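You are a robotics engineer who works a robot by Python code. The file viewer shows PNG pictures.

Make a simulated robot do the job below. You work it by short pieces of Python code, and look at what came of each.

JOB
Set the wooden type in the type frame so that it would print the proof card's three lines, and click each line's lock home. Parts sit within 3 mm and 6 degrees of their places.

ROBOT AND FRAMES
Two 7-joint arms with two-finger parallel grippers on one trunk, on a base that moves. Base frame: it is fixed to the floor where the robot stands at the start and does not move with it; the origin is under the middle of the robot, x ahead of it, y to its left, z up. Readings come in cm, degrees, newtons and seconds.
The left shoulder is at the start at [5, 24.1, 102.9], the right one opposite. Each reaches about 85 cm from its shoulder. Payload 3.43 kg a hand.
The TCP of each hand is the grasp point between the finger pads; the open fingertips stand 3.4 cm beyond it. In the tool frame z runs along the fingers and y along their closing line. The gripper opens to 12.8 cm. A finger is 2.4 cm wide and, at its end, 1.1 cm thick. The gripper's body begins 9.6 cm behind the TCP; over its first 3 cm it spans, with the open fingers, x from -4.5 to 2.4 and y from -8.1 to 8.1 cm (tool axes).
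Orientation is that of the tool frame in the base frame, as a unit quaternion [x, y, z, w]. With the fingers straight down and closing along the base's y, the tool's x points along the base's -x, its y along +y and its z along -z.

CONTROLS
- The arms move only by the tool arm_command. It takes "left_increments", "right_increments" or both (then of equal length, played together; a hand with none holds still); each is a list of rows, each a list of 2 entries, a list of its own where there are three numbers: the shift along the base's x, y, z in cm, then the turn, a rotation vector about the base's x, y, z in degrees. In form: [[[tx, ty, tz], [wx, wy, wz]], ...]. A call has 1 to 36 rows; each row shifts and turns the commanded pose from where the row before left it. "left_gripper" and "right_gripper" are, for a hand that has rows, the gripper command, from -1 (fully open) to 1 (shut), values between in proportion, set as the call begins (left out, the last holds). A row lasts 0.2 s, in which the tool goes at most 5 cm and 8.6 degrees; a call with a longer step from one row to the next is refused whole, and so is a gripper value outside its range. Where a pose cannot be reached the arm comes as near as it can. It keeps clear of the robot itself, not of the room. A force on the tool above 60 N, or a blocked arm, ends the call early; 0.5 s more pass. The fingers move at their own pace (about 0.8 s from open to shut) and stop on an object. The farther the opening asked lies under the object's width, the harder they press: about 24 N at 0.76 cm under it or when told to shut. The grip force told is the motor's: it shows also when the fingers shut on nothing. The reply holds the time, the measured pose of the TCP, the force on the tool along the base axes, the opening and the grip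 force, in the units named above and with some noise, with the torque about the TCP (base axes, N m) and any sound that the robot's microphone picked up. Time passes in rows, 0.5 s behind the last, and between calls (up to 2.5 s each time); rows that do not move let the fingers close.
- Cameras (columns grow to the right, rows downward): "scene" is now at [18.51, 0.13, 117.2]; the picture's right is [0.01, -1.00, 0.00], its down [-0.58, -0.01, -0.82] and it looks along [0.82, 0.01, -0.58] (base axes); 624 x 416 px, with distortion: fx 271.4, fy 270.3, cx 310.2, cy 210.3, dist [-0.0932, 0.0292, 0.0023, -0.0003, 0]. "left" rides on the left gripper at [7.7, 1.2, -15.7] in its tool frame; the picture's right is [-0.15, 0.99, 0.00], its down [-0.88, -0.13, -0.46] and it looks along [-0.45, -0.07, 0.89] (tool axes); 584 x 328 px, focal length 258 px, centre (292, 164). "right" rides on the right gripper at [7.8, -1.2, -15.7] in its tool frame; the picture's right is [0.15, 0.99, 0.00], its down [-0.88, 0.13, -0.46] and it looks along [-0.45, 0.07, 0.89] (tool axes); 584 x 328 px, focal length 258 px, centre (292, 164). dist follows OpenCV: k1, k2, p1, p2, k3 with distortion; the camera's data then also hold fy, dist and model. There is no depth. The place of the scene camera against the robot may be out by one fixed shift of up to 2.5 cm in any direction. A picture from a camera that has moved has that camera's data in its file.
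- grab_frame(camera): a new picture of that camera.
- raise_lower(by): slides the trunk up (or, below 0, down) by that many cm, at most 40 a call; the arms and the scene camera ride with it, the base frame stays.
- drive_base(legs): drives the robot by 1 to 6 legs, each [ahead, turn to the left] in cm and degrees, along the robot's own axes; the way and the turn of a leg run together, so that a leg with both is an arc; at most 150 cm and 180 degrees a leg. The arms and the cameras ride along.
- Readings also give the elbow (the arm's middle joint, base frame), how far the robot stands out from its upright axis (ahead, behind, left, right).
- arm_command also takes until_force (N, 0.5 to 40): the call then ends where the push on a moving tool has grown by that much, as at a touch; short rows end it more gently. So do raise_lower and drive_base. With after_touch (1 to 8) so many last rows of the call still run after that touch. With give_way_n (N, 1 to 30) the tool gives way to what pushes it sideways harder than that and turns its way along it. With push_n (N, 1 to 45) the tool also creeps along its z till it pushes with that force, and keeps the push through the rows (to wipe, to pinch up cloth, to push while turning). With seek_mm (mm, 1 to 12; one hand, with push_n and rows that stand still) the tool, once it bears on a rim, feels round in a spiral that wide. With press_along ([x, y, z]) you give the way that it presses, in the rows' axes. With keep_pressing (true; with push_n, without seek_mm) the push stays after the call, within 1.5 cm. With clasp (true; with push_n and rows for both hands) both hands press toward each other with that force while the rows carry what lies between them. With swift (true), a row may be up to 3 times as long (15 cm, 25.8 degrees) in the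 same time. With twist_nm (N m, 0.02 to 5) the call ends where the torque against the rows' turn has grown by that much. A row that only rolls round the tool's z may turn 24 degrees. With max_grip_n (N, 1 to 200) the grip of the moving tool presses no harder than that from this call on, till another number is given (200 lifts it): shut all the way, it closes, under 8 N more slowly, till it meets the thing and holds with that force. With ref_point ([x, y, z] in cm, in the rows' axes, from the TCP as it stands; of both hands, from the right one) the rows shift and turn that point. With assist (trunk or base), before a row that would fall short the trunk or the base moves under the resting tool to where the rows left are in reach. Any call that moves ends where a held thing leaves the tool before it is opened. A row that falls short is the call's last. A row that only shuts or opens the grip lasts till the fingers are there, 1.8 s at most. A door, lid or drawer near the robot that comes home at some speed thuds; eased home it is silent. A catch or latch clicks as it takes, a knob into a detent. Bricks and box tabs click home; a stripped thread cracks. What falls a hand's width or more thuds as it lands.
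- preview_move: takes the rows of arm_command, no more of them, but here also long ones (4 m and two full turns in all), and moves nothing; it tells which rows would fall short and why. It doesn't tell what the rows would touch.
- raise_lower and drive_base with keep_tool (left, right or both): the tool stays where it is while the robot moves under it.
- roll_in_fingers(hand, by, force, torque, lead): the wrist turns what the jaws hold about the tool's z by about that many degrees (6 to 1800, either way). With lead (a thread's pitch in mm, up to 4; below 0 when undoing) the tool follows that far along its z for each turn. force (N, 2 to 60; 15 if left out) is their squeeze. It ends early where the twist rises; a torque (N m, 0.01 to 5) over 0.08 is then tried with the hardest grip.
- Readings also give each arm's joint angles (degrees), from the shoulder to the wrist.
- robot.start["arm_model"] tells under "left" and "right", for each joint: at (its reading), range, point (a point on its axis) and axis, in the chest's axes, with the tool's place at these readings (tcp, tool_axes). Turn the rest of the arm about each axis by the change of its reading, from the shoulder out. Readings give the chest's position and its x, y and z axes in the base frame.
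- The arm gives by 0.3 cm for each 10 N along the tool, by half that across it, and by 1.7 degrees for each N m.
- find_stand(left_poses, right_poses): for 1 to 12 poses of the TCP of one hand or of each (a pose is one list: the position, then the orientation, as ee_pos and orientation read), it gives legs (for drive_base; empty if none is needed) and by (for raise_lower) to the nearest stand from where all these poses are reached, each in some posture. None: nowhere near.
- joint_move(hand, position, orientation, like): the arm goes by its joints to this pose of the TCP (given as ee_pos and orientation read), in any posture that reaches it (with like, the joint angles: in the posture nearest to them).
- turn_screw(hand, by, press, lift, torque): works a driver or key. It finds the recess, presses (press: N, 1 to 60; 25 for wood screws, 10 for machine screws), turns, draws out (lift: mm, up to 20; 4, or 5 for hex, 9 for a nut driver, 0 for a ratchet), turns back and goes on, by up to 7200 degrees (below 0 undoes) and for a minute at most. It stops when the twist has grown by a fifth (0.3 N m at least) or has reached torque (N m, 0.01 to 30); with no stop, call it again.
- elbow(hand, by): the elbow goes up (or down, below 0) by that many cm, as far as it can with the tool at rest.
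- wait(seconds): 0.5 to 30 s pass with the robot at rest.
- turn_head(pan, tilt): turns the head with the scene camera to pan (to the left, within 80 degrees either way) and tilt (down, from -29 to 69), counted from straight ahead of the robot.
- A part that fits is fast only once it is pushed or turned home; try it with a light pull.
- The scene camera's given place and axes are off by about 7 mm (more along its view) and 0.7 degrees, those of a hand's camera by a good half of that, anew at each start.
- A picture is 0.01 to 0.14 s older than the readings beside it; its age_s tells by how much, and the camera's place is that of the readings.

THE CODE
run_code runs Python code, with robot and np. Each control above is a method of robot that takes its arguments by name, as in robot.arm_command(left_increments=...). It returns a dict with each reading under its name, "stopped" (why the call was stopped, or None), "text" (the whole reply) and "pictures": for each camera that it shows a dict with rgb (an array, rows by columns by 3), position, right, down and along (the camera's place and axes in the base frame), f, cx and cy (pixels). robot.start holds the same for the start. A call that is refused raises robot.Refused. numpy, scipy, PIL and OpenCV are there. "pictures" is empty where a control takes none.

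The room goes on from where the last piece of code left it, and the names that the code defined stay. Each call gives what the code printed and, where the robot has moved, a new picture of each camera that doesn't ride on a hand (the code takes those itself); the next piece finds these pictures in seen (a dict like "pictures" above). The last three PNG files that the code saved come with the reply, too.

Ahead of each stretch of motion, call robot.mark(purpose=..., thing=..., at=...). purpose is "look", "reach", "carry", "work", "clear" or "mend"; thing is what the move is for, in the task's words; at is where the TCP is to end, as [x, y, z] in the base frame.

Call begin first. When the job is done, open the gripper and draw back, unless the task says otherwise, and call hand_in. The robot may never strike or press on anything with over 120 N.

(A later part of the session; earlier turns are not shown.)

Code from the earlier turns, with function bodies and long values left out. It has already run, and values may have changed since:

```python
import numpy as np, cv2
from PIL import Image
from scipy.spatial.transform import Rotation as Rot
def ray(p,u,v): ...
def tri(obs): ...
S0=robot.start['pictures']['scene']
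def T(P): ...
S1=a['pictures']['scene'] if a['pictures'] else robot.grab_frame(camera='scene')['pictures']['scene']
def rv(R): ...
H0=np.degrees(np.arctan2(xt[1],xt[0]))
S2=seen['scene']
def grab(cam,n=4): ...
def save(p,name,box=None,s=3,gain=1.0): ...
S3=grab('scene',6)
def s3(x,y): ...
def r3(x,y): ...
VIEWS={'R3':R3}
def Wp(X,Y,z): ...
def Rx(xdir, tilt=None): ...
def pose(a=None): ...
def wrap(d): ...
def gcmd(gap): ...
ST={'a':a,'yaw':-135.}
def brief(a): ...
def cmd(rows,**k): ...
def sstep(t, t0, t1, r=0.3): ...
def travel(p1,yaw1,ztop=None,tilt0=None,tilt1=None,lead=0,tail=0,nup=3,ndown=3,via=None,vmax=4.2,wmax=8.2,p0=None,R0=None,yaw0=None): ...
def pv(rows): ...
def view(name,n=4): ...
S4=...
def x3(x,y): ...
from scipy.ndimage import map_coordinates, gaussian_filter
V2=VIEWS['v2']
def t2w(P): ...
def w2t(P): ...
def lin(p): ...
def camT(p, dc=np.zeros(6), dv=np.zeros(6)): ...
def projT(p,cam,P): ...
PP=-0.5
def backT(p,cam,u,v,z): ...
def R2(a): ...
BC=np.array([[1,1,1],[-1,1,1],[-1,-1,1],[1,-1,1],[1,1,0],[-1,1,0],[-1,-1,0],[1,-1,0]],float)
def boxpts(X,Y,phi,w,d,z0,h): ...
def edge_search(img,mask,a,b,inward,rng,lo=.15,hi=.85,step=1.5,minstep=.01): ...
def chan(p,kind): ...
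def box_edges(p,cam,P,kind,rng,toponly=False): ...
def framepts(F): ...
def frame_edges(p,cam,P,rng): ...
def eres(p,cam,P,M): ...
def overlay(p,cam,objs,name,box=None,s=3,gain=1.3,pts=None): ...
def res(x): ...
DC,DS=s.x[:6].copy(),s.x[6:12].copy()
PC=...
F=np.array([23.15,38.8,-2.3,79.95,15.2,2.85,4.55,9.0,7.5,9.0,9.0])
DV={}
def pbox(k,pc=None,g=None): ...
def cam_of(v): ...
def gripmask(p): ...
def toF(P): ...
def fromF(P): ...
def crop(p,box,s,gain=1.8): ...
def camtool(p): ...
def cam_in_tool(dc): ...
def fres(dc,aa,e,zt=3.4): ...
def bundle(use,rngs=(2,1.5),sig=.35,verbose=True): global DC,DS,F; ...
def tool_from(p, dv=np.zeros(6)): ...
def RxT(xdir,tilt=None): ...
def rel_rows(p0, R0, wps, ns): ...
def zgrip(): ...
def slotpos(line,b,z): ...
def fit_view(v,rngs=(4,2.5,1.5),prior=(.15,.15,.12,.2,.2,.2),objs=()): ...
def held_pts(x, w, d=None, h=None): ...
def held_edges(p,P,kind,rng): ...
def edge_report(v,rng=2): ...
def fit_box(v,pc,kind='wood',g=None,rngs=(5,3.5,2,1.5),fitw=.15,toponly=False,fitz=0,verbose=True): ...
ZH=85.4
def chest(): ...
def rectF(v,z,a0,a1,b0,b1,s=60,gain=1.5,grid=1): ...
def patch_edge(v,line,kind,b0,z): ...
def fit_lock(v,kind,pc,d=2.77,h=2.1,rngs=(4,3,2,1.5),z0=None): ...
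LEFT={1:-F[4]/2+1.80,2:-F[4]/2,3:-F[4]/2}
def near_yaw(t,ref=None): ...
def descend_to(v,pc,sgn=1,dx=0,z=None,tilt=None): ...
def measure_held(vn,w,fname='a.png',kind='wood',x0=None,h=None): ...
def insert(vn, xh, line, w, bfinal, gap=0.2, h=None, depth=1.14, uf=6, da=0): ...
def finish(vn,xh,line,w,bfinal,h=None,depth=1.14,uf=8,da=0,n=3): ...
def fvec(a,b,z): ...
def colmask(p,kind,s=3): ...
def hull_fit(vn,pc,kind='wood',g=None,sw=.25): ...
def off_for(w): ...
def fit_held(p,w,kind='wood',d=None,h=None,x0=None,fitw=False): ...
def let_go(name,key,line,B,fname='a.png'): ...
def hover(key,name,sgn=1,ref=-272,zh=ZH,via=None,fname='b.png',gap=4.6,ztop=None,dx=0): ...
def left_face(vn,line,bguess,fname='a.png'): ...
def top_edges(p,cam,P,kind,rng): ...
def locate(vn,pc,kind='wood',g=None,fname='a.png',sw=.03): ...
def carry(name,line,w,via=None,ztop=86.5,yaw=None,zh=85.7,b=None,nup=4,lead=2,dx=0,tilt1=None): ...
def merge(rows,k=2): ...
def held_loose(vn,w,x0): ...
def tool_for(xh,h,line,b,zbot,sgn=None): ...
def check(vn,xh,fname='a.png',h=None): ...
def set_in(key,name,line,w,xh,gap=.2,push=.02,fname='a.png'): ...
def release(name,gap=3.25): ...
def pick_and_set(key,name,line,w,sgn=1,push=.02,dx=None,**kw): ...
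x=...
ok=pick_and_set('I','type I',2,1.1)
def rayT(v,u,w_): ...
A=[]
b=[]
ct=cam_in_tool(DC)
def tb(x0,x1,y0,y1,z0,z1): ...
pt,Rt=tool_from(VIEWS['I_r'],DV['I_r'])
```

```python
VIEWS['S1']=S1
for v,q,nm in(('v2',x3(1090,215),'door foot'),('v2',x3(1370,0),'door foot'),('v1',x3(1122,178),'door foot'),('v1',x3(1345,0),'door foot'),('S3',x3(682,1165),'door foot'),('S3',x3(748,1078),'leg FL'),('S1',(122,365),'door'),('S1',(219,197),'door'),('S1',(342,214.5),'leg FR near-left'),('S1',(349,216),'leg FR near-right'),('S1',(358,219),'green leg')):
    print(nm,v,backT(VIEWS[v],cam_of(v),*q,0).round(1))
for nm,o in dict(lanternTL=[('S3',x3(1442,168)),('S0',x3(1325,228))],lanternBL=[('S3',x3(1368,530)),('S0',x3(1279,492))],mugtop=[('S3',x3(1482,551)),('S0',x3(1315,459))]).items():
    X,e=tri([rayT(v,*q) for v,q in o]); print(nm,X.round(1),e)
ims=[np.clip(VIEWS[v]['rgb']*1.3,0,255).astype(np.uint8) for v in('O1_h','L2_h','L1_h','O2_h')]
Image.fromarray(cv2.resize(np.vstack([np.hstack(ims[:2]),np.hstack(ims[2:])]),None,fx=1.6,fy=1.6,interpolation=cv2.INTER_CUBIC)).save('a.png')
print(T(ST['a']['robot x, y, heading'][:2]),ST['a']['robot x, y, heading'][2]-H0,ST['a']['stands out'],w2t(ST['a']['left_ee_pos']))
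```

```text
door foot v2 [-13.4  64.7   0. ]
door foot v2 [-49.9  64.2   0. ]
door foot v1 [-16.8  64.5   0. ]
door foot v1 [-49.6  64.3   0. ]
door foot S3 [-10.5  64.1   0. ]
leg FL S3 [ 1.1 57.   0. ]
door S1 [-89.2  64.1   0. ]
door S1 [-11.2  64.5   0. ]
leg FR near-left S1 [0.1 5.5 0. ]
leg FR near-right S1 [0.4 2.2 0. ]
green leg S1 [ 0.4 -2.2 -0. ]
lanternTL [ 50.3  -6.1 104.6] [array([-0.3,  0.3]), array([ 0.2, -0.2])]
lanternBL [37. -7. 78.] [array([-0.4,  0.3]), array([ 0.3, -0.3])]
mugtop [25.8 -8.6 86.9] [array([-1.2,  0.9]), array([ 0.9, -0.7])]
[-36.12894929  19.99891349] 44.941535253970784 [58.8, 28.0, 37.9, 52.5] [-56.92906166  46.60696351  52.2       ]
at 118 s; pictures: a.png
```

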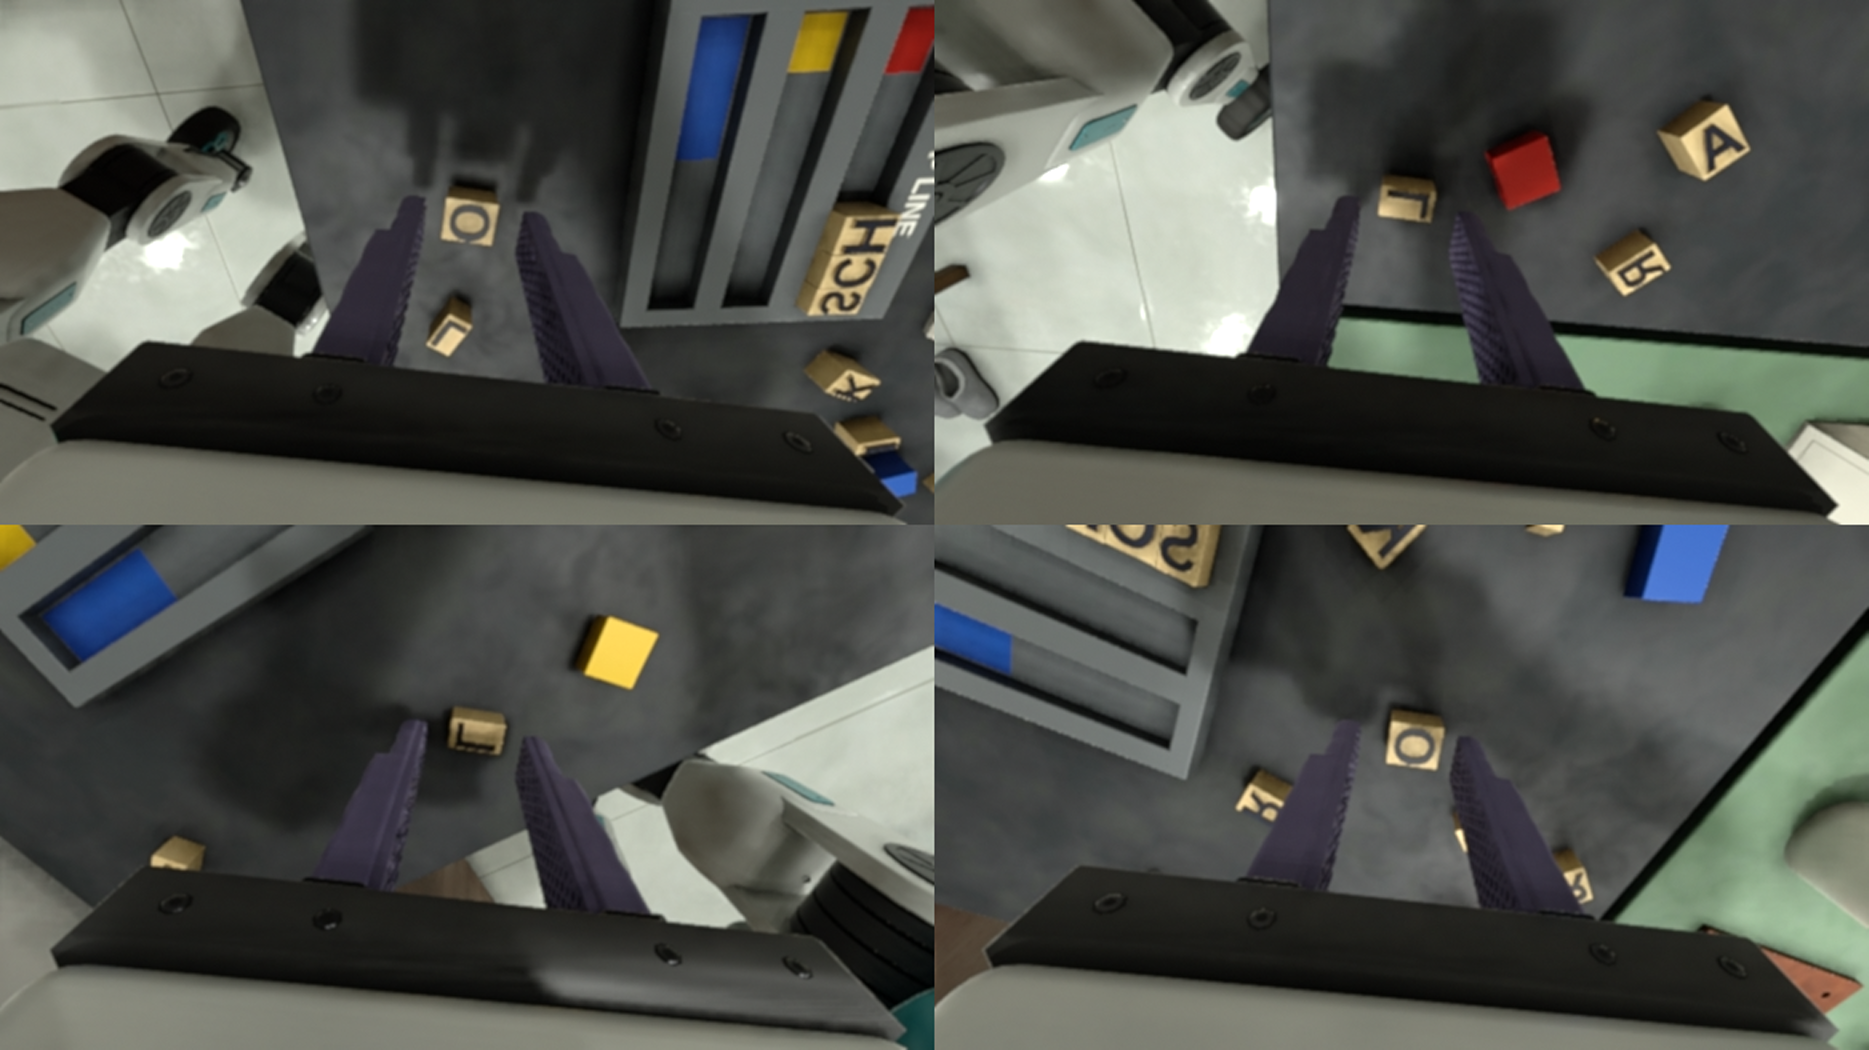

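```python
Cx=np.array(ST['a']['robot x, y, heading']); Cc=T(Cx[:2]); hh=Cx[2]-H0
def toRob(P): return (np.asarray(P)-[Cc[0],Cc[1],0])@R2(hh)
X,e=tri([rayT('O1_h',310/1.6,315/1.6),rayT('L2_h',(1215-934.4)/1.6,75/1.6)]); print('right knee outer hub',toRob(X).round(1),e)
for z in(0,8,16): print('wheel R',z,[toRob(backT(VIEWS['L2_h'],cam_of('L2_h'),(u-934.4)/1.6,w_/1.6,z)).round(1) for u,w_ in((1243,115),(1220,125),(1235,138),(1268,112))],'wheel L',[toRob(backT(VIEWS['O1_h'],cam_of('O1_h'),u/1.6,w_/1.6,z)).round(1) for u,w_ in((205,130),(225,108),(240,135))])
print('slippers',backT(VIEWS['L2_h'],cam_of('L2_h'),19,240,2).round(1),backT(VIEWS['L2_h'],cam_of('L2_h'),5,222,2).round(1))
# body envelope: draw a box and the table's height on my own body
def robbox(x0,x1,y0,y1,z0,z1): return tb(x0,x1,y0,y1,z0,z1)@R2(hh).T+[Cc[0],Cc[1],0]
ims=[overlay(VIEWS[v],cam_of(v),[robbox(-12,12,-20,20,74,78),robbox(-10,20,-27,27,0,16)],None,None,1.6) for v in('O1_h','L2_h','L1_h','H_r')]
Image.fromarray(np.vstack([np.hstack(ims[:2]),np.hstack(ims[2:])])).save('a.png')
save(VIEWS['L2_h'],'b.png',(0,0,260,290),5,1.1)
```

```text
right knee outer hub [  5.1 -18.1  45.7] [array([ 3.6, -0.4]), array([-4.9, -1.3])]
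wheel R 0 [array([-11.6, -18.3,   0. ]), array([-17.5, -16.3,   0. ]), array([-17.1, -20.5,   0. ]), array([ -6.7, -21.5,  -0. ])] wheel L [array([-3., 24.,  0.]), array([ 4.6, 22.6,  0. ]), array([ 1.3, 17.2,  0. ])]
wheel R 8 [array([ -8.7, -19.3,   8. ]), array([-14.1, -17.5,   8. ]), array([-13.7, -21.3,   8. ]), array([ -4.2, -22.2,   8. ])] wheel L [array([ 1.2, 21.2,  8. ]), array([ 8.2, 19.9,  8. ]), array([ 5.1, 14.9,  8. ])]
wheel R 16 [array([ -5.9, -20.3,  16. ]), array([-10.8, -18.7,  16. ]), array([-10.4, -22.2,  16. ]), array([ -1.7, -23. ,  16. ])] wheel L [array([ 5.3, 18.3, 16. ]), array([11.8, 17.1, 16. ]), array([ 8.9, 12.6, 16. ])]
slippers [-123.6  -90.3    2. ] [-125.9  -79.     2. ]
at 118 s; pictures: a.png, b.png
```

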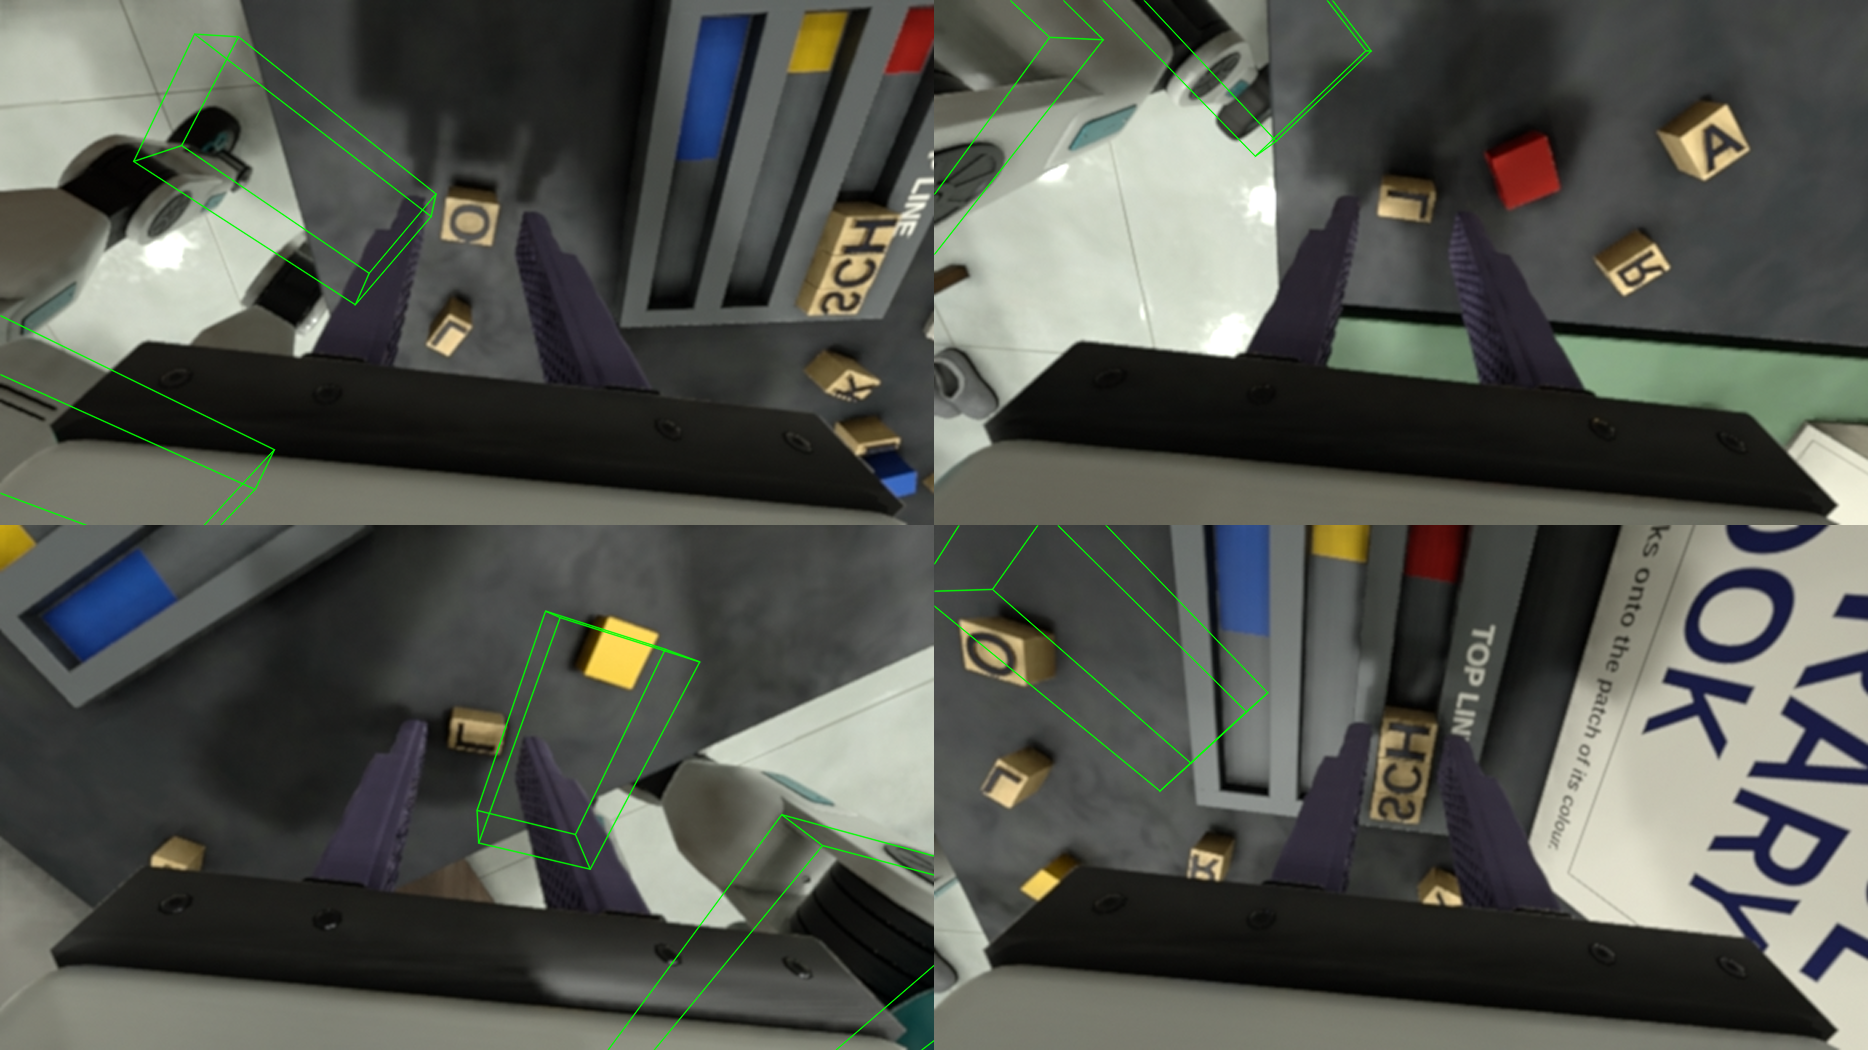

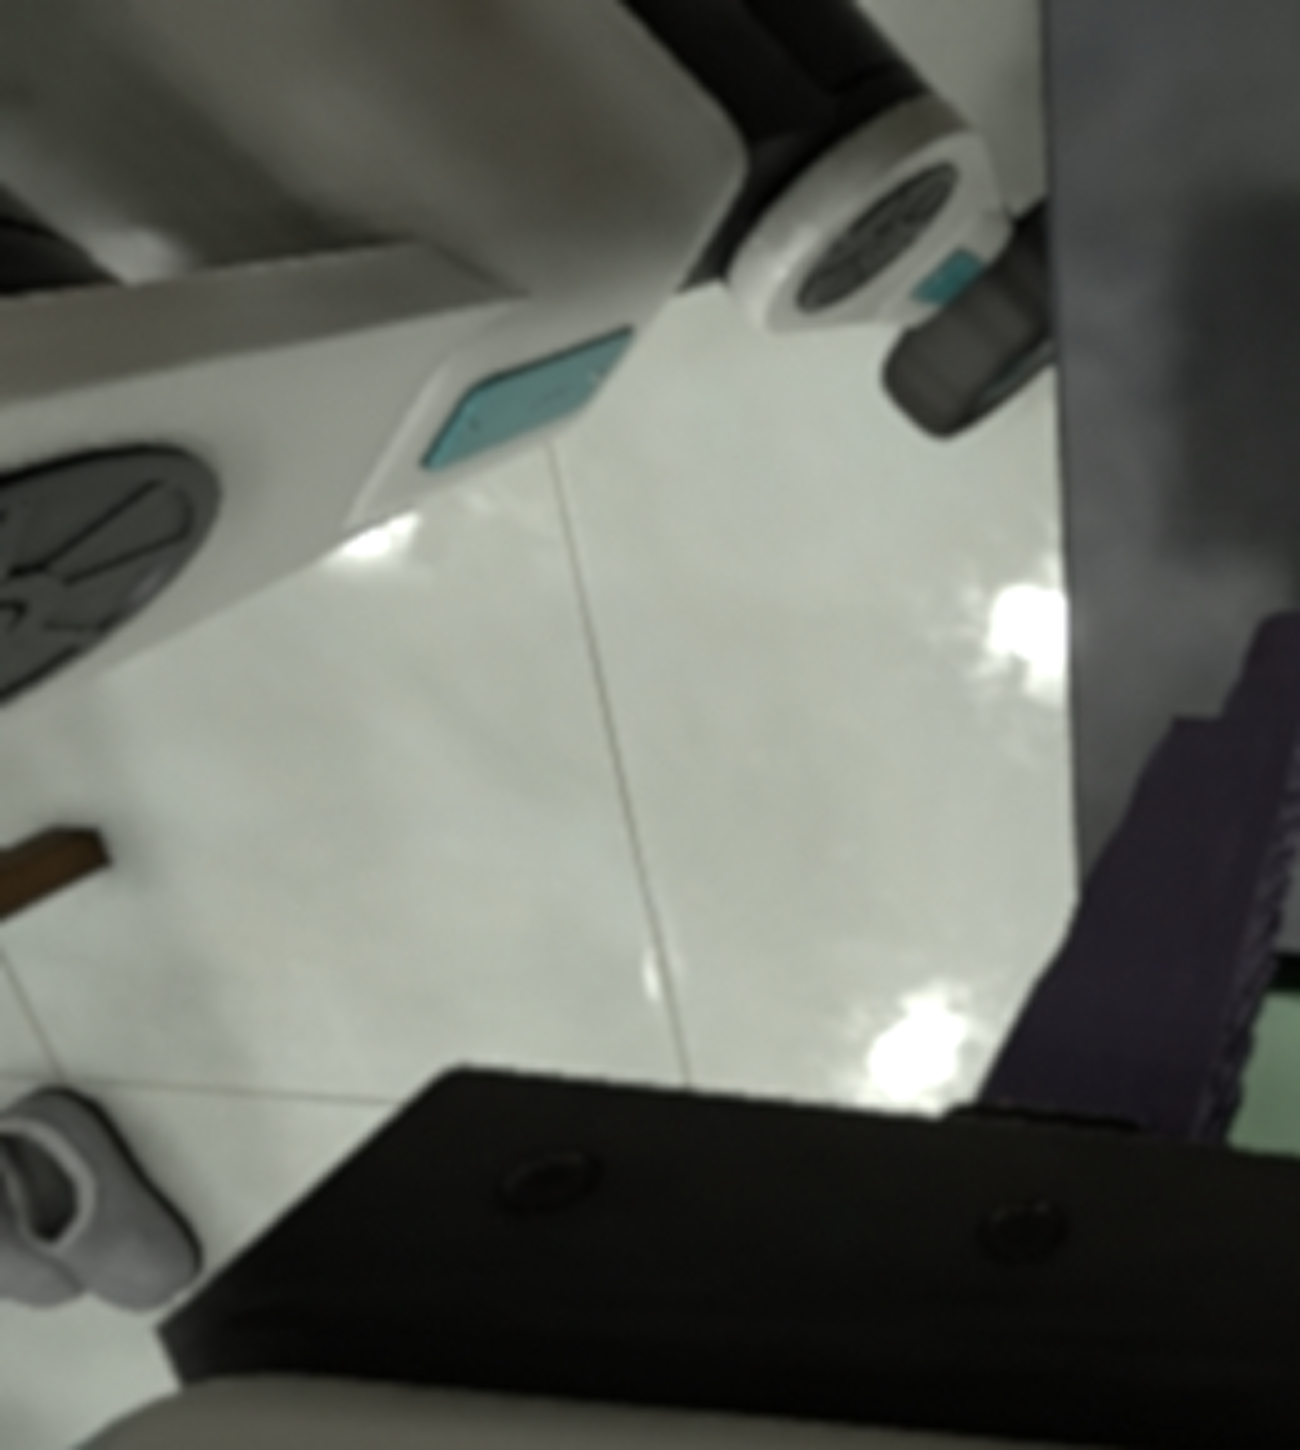

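```python
save(VIEWS['L1_h'],'a.png',(384,110,584,290),7,1.3)
ims=[np.clip(VIEWS[v]['rgb']*1.3,0,255).astype(np.uint8) for v in('L1_p','L1_d','I_r','H_d','L2_d','C_e')]
Image.fromarray(cv2.resize(np.vstack([np.hstack(ims[:2]),np.hstack(ims[2:4]),np.hstack(ims[4:])]),None,fx=1.5,fy=1.5,interpolation=cv2.INTER_CUBIC)).save('b.png')
```

```text
at 118 s; pictures: a.png, b.png
```

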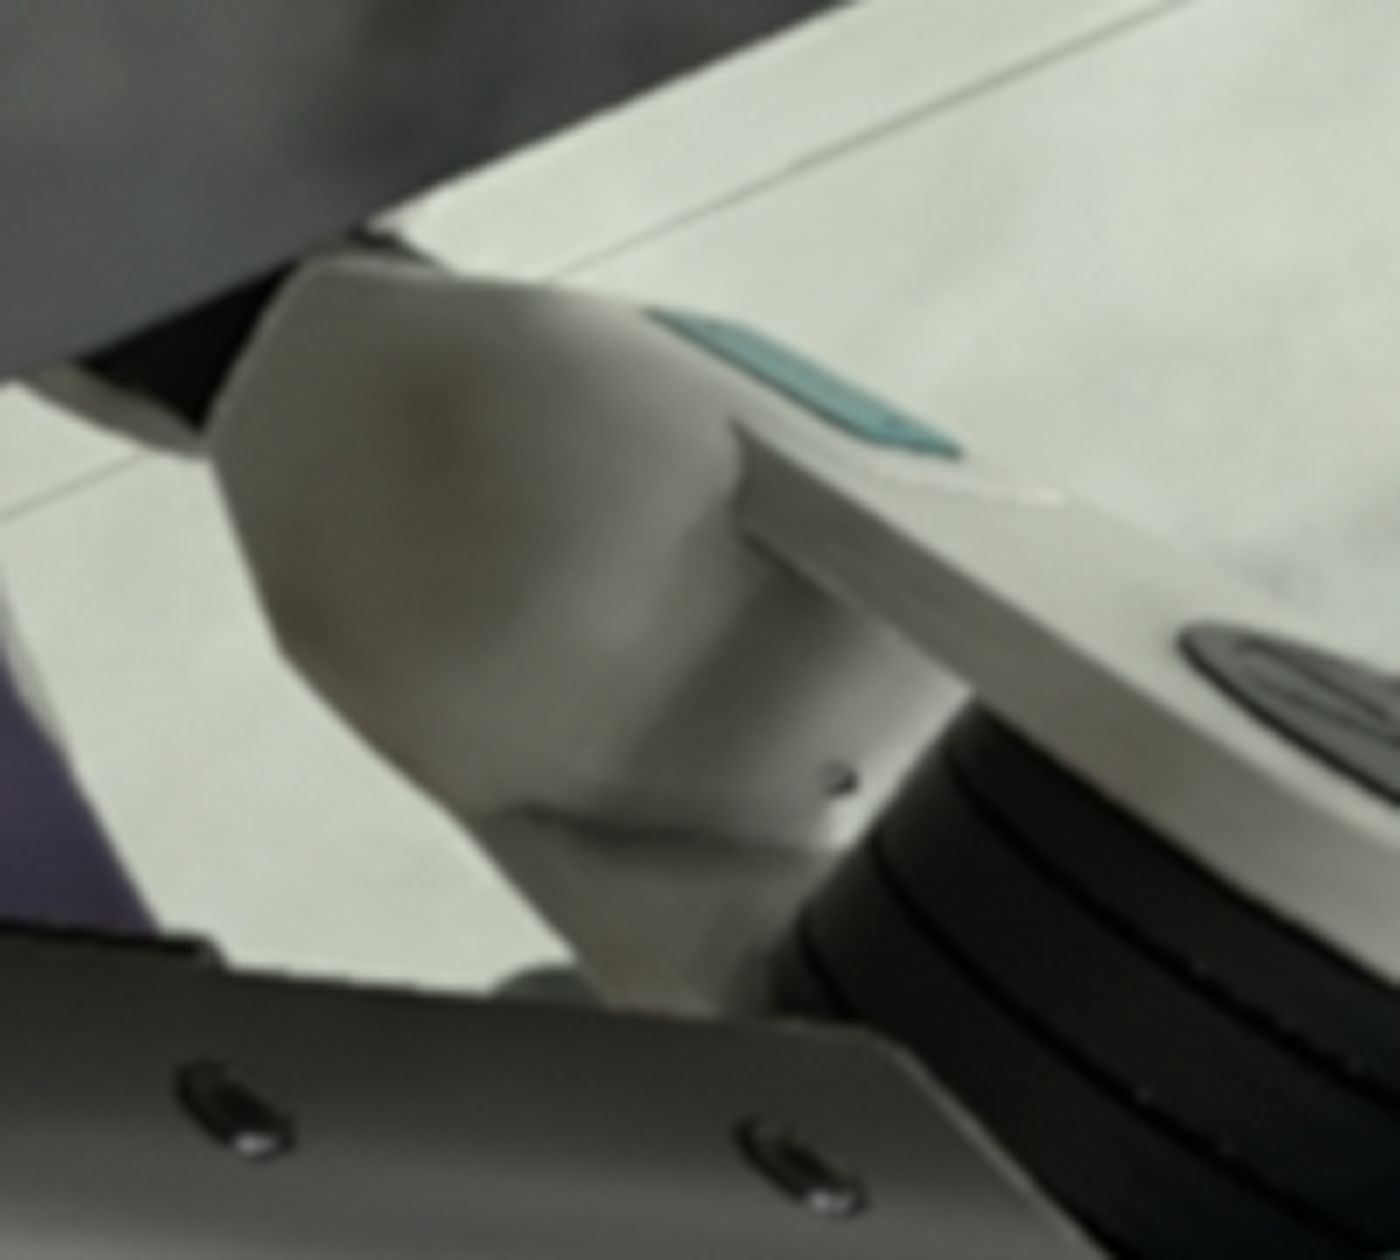

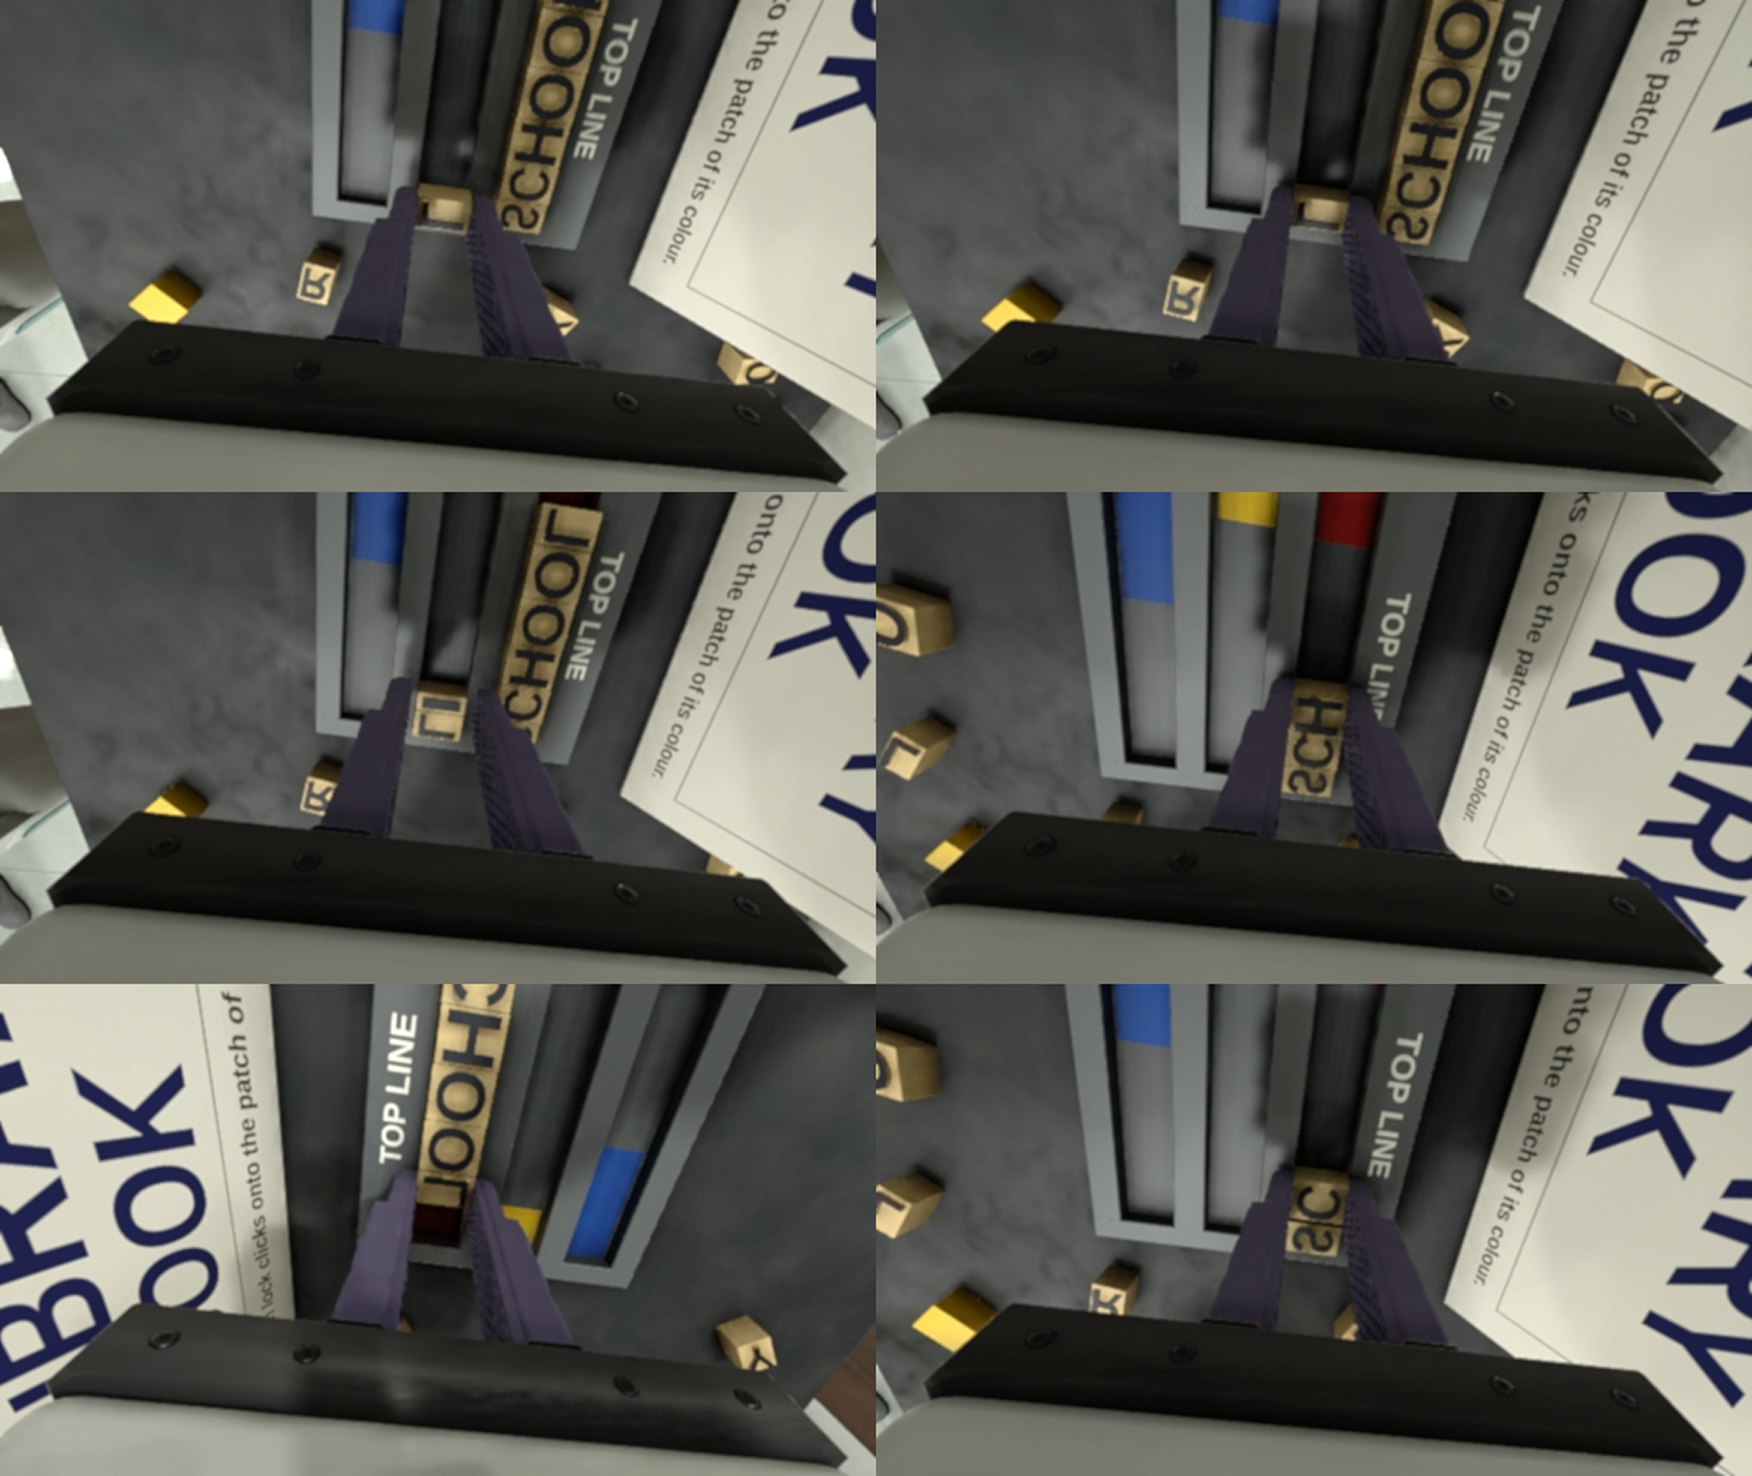

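```python
def a7(x,y): return (384+(x+.5)/7-.5,110+(y+.5)/7-.5)
def b5(x,y): return ((x+.5)/5-.5,(y+.5)/5-.5)
for nm,qa,qb in(('teal low',(648,312),(632,328)),('teal high',(962,455),(425,468)),('plate tip',(733,425),(528,296)),('plate inner',(748,538),(420,243)),('thigh low outer',(315,262),(745,165))):
    X,e=tri([rayT('L1_h',*a7(*qa)),rayT('L2_h',*b5(*qb))]); print(nm,toRob(X).round(1),e)
# front outer edge of the hip plate on its plane
def on_y(v,q,y):
    p,u,w_=rayT(v,*q); d=ray(p,u,w_)@R2(hh); o=toRob(p['position']); return (o+d*(y-o[1])/d[1]).round(1)
for q in((733,425),(1050,650),(1395,860),(1180,645)): print('L1',on_y('L1_h',a7(*q),-18.5))
for q in((528,296),(250,355),(5,405),(100,560),(345,528),(5,700)): print('L2',on_y('L2_h',b5(*q),-18.5))
```

```text
teal low [  3.5 -19.4  60.8] [array([-0.2,  0.9]), array([1.2, 0.6])]
teal high [ -1.3 -19.4  65.4] [array([-0.1,  0.9]), array([1.3, 0.5])]
plate tip [  5.  -18.9  66.2] [array([-0.1,  0.5]), array([0.7, 0.4])]
plate inner [  5.4 -17.4  68.5] [array([ 0. , -0.3]), array([-0.5, -0.3])]
thigh low outer [  6.2 -16.2  52.2] [array([-0.1,  0.5]), array([0.7, 0.4])]
L1 [  3.4 -18.5  64.5]
L1 [  3.5 -18.5  73.3]
L1 [  2.  -18.5  78.4]
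L1 [ -1.8 -18.5  71.1]
L2 [  4.5 -18.5  65.2]
L2 [  3.8 -18.5  73.3]
L2 [  3.5 -18.5  78. ]
L2 [ -2.8 -18.5  73.2]
L2 [ -5.  -18.5  64.8]
L2 [ -8.  -18.5  72.8]
at 118 s; pictures: none, as the robot has not moved
```

```python
PC['B1'][3]=1.85; PC['B2'][3]=1.85
robot.mark(purpose='reach',thing='type B at the far right',at=Wp(PC['B1'][0],PC['B1'][1],82.6).round(1).tolist())
a=robot.drive_base(legs=[[0,-13],[11,0],[2,23]],keep_tool='right'); ST['a']=a; brief(a)
c,Rc=chest(); print('shoulder',w2t(c+Rc@[5,-24.1,0]).round(1),T(a['robot x, y, heading'][:2]),a['robot x, y, heading'][2]-H0,a['left_force'])
v=view('afterB'); fit_view('afterB'); overlay(v,cam_of('afterB'),[framepts(F)],'a.png',None,2);
```

```text
t=126.5 stop=None T=[23.32 34.04] z=85.69 xdir=-272.4 lean=0.0 F=[0.3, 0.2, 0.3] M=[0.0, 0.02, 0.0] gap=3.29 grip=0.1 q=[82.7, 78.9, -110.0, 120.9, -106.0, 67.8, 13.1] elb=[27.  7.],121
shoulder [ -2.6  17.5 122.9] [-25.07504483  27.12128641] 55.84153525397079 [-0.4, 0.9, -0.4]
view afterB [-0.1  -0.01 -0.1  -0.05  0.03 -0.08] 206 med 0.1
at 126 s; pictures: scene, a.png
```

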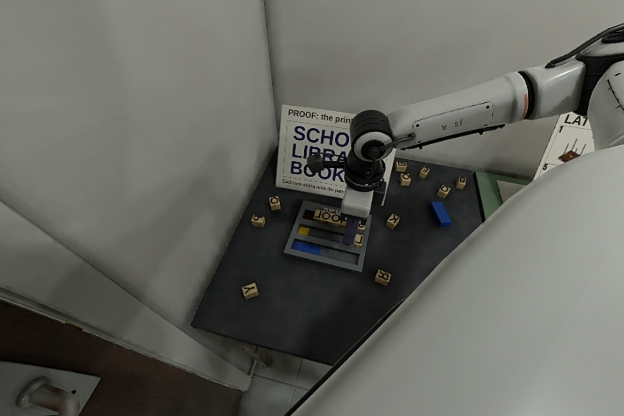

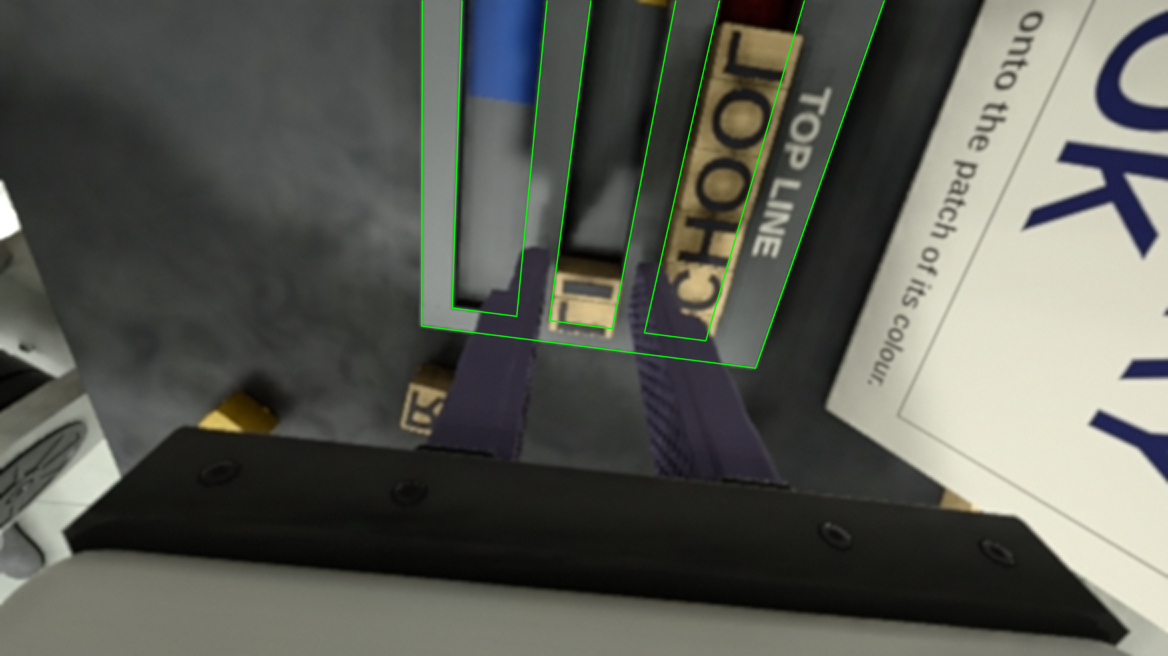

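```python
S7=grab('scene',3); VIEWS['S7']=S7
def line_pts(p,ys,x0,x1):
    out=[]
    for y in ys:
        r=gaussian_filter(np.asarray(p['rgb'],float).mean(-1)[y-1:y+2].mean(0),.7)[x0:x1]; out.append((x0+int(np.argmin(r)),y))
    return out
A=[];b=[]
for v,qs in(('S0',line_pts(S0,[10,40,70],255,280)),('S3',line_pts(S3,[10,40,70],180,220)),('S7',line_pts(S7,[15,50,85],255,282))):
    for q in qs:
        p,u,w_=rayT(v,*q); d=ray(p,u,w_); n=np.array([-d[1],d[0]]);n/=np.linalg.norm(n); A.append(n);b.append(n@p['position'][:2]); print(v,q,p['position'][:2].round(1),np.degrees(np.arctan2(d[1],d[0])).round(1))
print('wall corner',np.linalg.lstsq(np.array(A),np.array(b),rcond=None)[0])
def boxcloud(x0,x1,y0,y1,z0,z1,st=.8):
    return np.stack(np.meshgrid(*[np.linspace(a_,b_,max(2,int((b_-a_)/st)+1)) for a_,b_ in((x0,x1),(y0,y1),(z0,z1))]),-1).reshape(-1,3)
def cyl(r,z0,z1): t=np.radians(np.arange(0,360,12)); return np.concatenate([np.c_[r*np.cos(t),r*np.sin(t),np.full(len(t),z)] for z in np.arange(z0,z1+.01,1)])
def hand_cloud(gap):
    g=gap/2
    return np.concatenate([boxcloud(-2.4,2.4,-6.5,6.5,-13.8,-9.6),boxcloud(-4.5,-2.4,-2.3,2.3,-14.5,-10),cyl(3.4,-15.5,-13.5),cyl(4.1,-20.5,-15.5),cyl(5.5,-26.6,-20.6),boxcloud(6.3,10,-3,.6,-18.5,-14.5),boxcloud(3,7,-2,0,-19,-16),
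      boxcloud(-1.35,1.35,g,g+1.3,0,3.4),boxcloud(-1.35,1.35,-g-1.3,-g,0,3.4),boxcloud(-1.5,1.5,g,g+2.3,-9.6,0),boxcloud(-1.5,1.5,-g-2.3,-g,-9.6,0)])
def slab_dist(P,o,u,v_,lu,lv):
    d=P-o; a_=np.clip(d@u,0,lu); b_=np.clip(d@v_,0,lv); return np.linalg.norm(d-a_[:,None]*u-b_[:,None]*v_,axis=1)-.3
cv_=np.array([10.9,0,19.6]); cl=np.linalg.norm(cv_); lv_=np.array([13.3,0,26.6]); ll=np.linalg.norm(lv_)
XW,YW=59.0,62.6
def clearance(rows,gap=4.6,p0=None,R0=None):
    if p0 is None: p0,R0=pose()
    p,R=np.array(p0,float),R0; C=hand_cloud(gap); out=[]
    for t,w in rows:
        for k in range(2):
            p=p+np.array(t)/2; R=Rot.from_rotvec(np.radians(w)/2).as_matrix()@R; P=w2t(C@R.T+p)
            out.append([slab_dist(P,np.array([37.1,26.7,78]),np.array([0,1.,0]),cv_/cl,30,cl).min(),slab_dist(P,np.array([37,-6.1,78]),np.array([0,-1.,0]),lv_/ll,40,ll).min(),XW-P[:,0].max(),YW-P[:,1].max()])
    out=np.array(out); print('clearance card, lantern card, back wall, left wall',out.min(0).round(1),'at rows',out.argmin(0)//2); return out.min()
X,Y,phi,w=PC['B1']; dx=off_for(1.85); yw=near_yaw(phi-90,-272); ph=t2w(np.array([X,Y,ZH])-RxT(yw)[:,0]*dx)
r1_=travel(ph,yw,via=t2w([-2,-2,0])-t2w([0,0,0])); pv(r1_); clearance(r1_+[[[0,0,-2.9],[0,0,0]]])
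r2_=travel(t2w(slotpos(2,LEFT[2]+1.7,85.7)),-90+F[2],ztop=86.5,lead=2,nup=4,p0=ph-[0,0,2.8],R0=Rx(yw),yaw0=yw); clearance(r2_,2.8,ph-[0,0,2.8],Rx(yw))
pv(merge(r1_)+[[[0,0,-2.8],[0,0,0]]]+merge(r2_)+[[[0,0,-2.5],[0,0,0]]])
```

```text
S0 (265, 10) [-56.1   1.1] 28.3
S0 (267, 40) [-56.1   1.1] 28.3
S0 (269, 70) [-56.1   1.1] 28.3
S3 (193, 10) [-16.9  30. ] 23.4
S3 (201, 40) [-16.9  30. ] 23.4
S3 (181, 70) [-16.9  30. ] 28.5
S7 (266, 15) [-11.7  35.3] 21.3
S7 (270, 50) [-11.7  35.3] 21.2
S7 (273, 85) [-11.7  35.3] 21.4
wall corner [42.03074651 55.99867732]
preview 13 every row is in reach
clearance card, lantern card, back wall, left wall [ 5.2  4.6  1.4 18.8] at rows [ 4 13 12  0]
clearance card, lantern card, back wall, left wall [ 3.3  4.6  1.4 21.6] at rows [15  0  0 27]
preview 23 every row is in reach
at 126 s; pictures: scene
```

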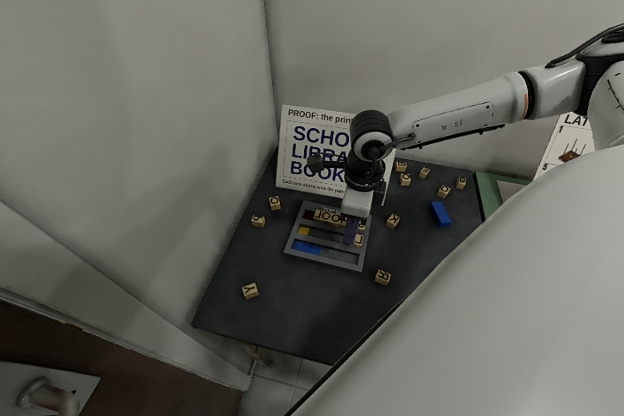

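```python
cmd(r1_,right_gripper=gcmd(4.6)); view('B1_h'); x=locate('B1_h',PC['B1'],fname='b.png',sw=.08)
save(VIEWS['B1_h'],'a.png',None,3,1.3)
```

```text
t=129.5 stop=None T=[50.9   4.61] z=85.59 xdir=-280.7 lean=0.4 F=[-0.2, -0.6, -0.6] M=[-0.05, -0.03, 0.0] gap=4.6 grip=0.0 q=[79.2, 90.2, -113.5, 51.3, -66.8, 64.2, -68.4] elb=[24.  1.],122
  >> right joints allow a turn about the tool's z of: [240.0, -100.0]
hull [ 50.64   4.8  168.6    1.76   0.51] rms 0.41
fit [ 50.62   4.87 168.52   1.92] 83 edges 7 med 0.18 moved [-0.25  0.09 -0.63]
at 129 s; pictures: scene, b.png, a.png
```

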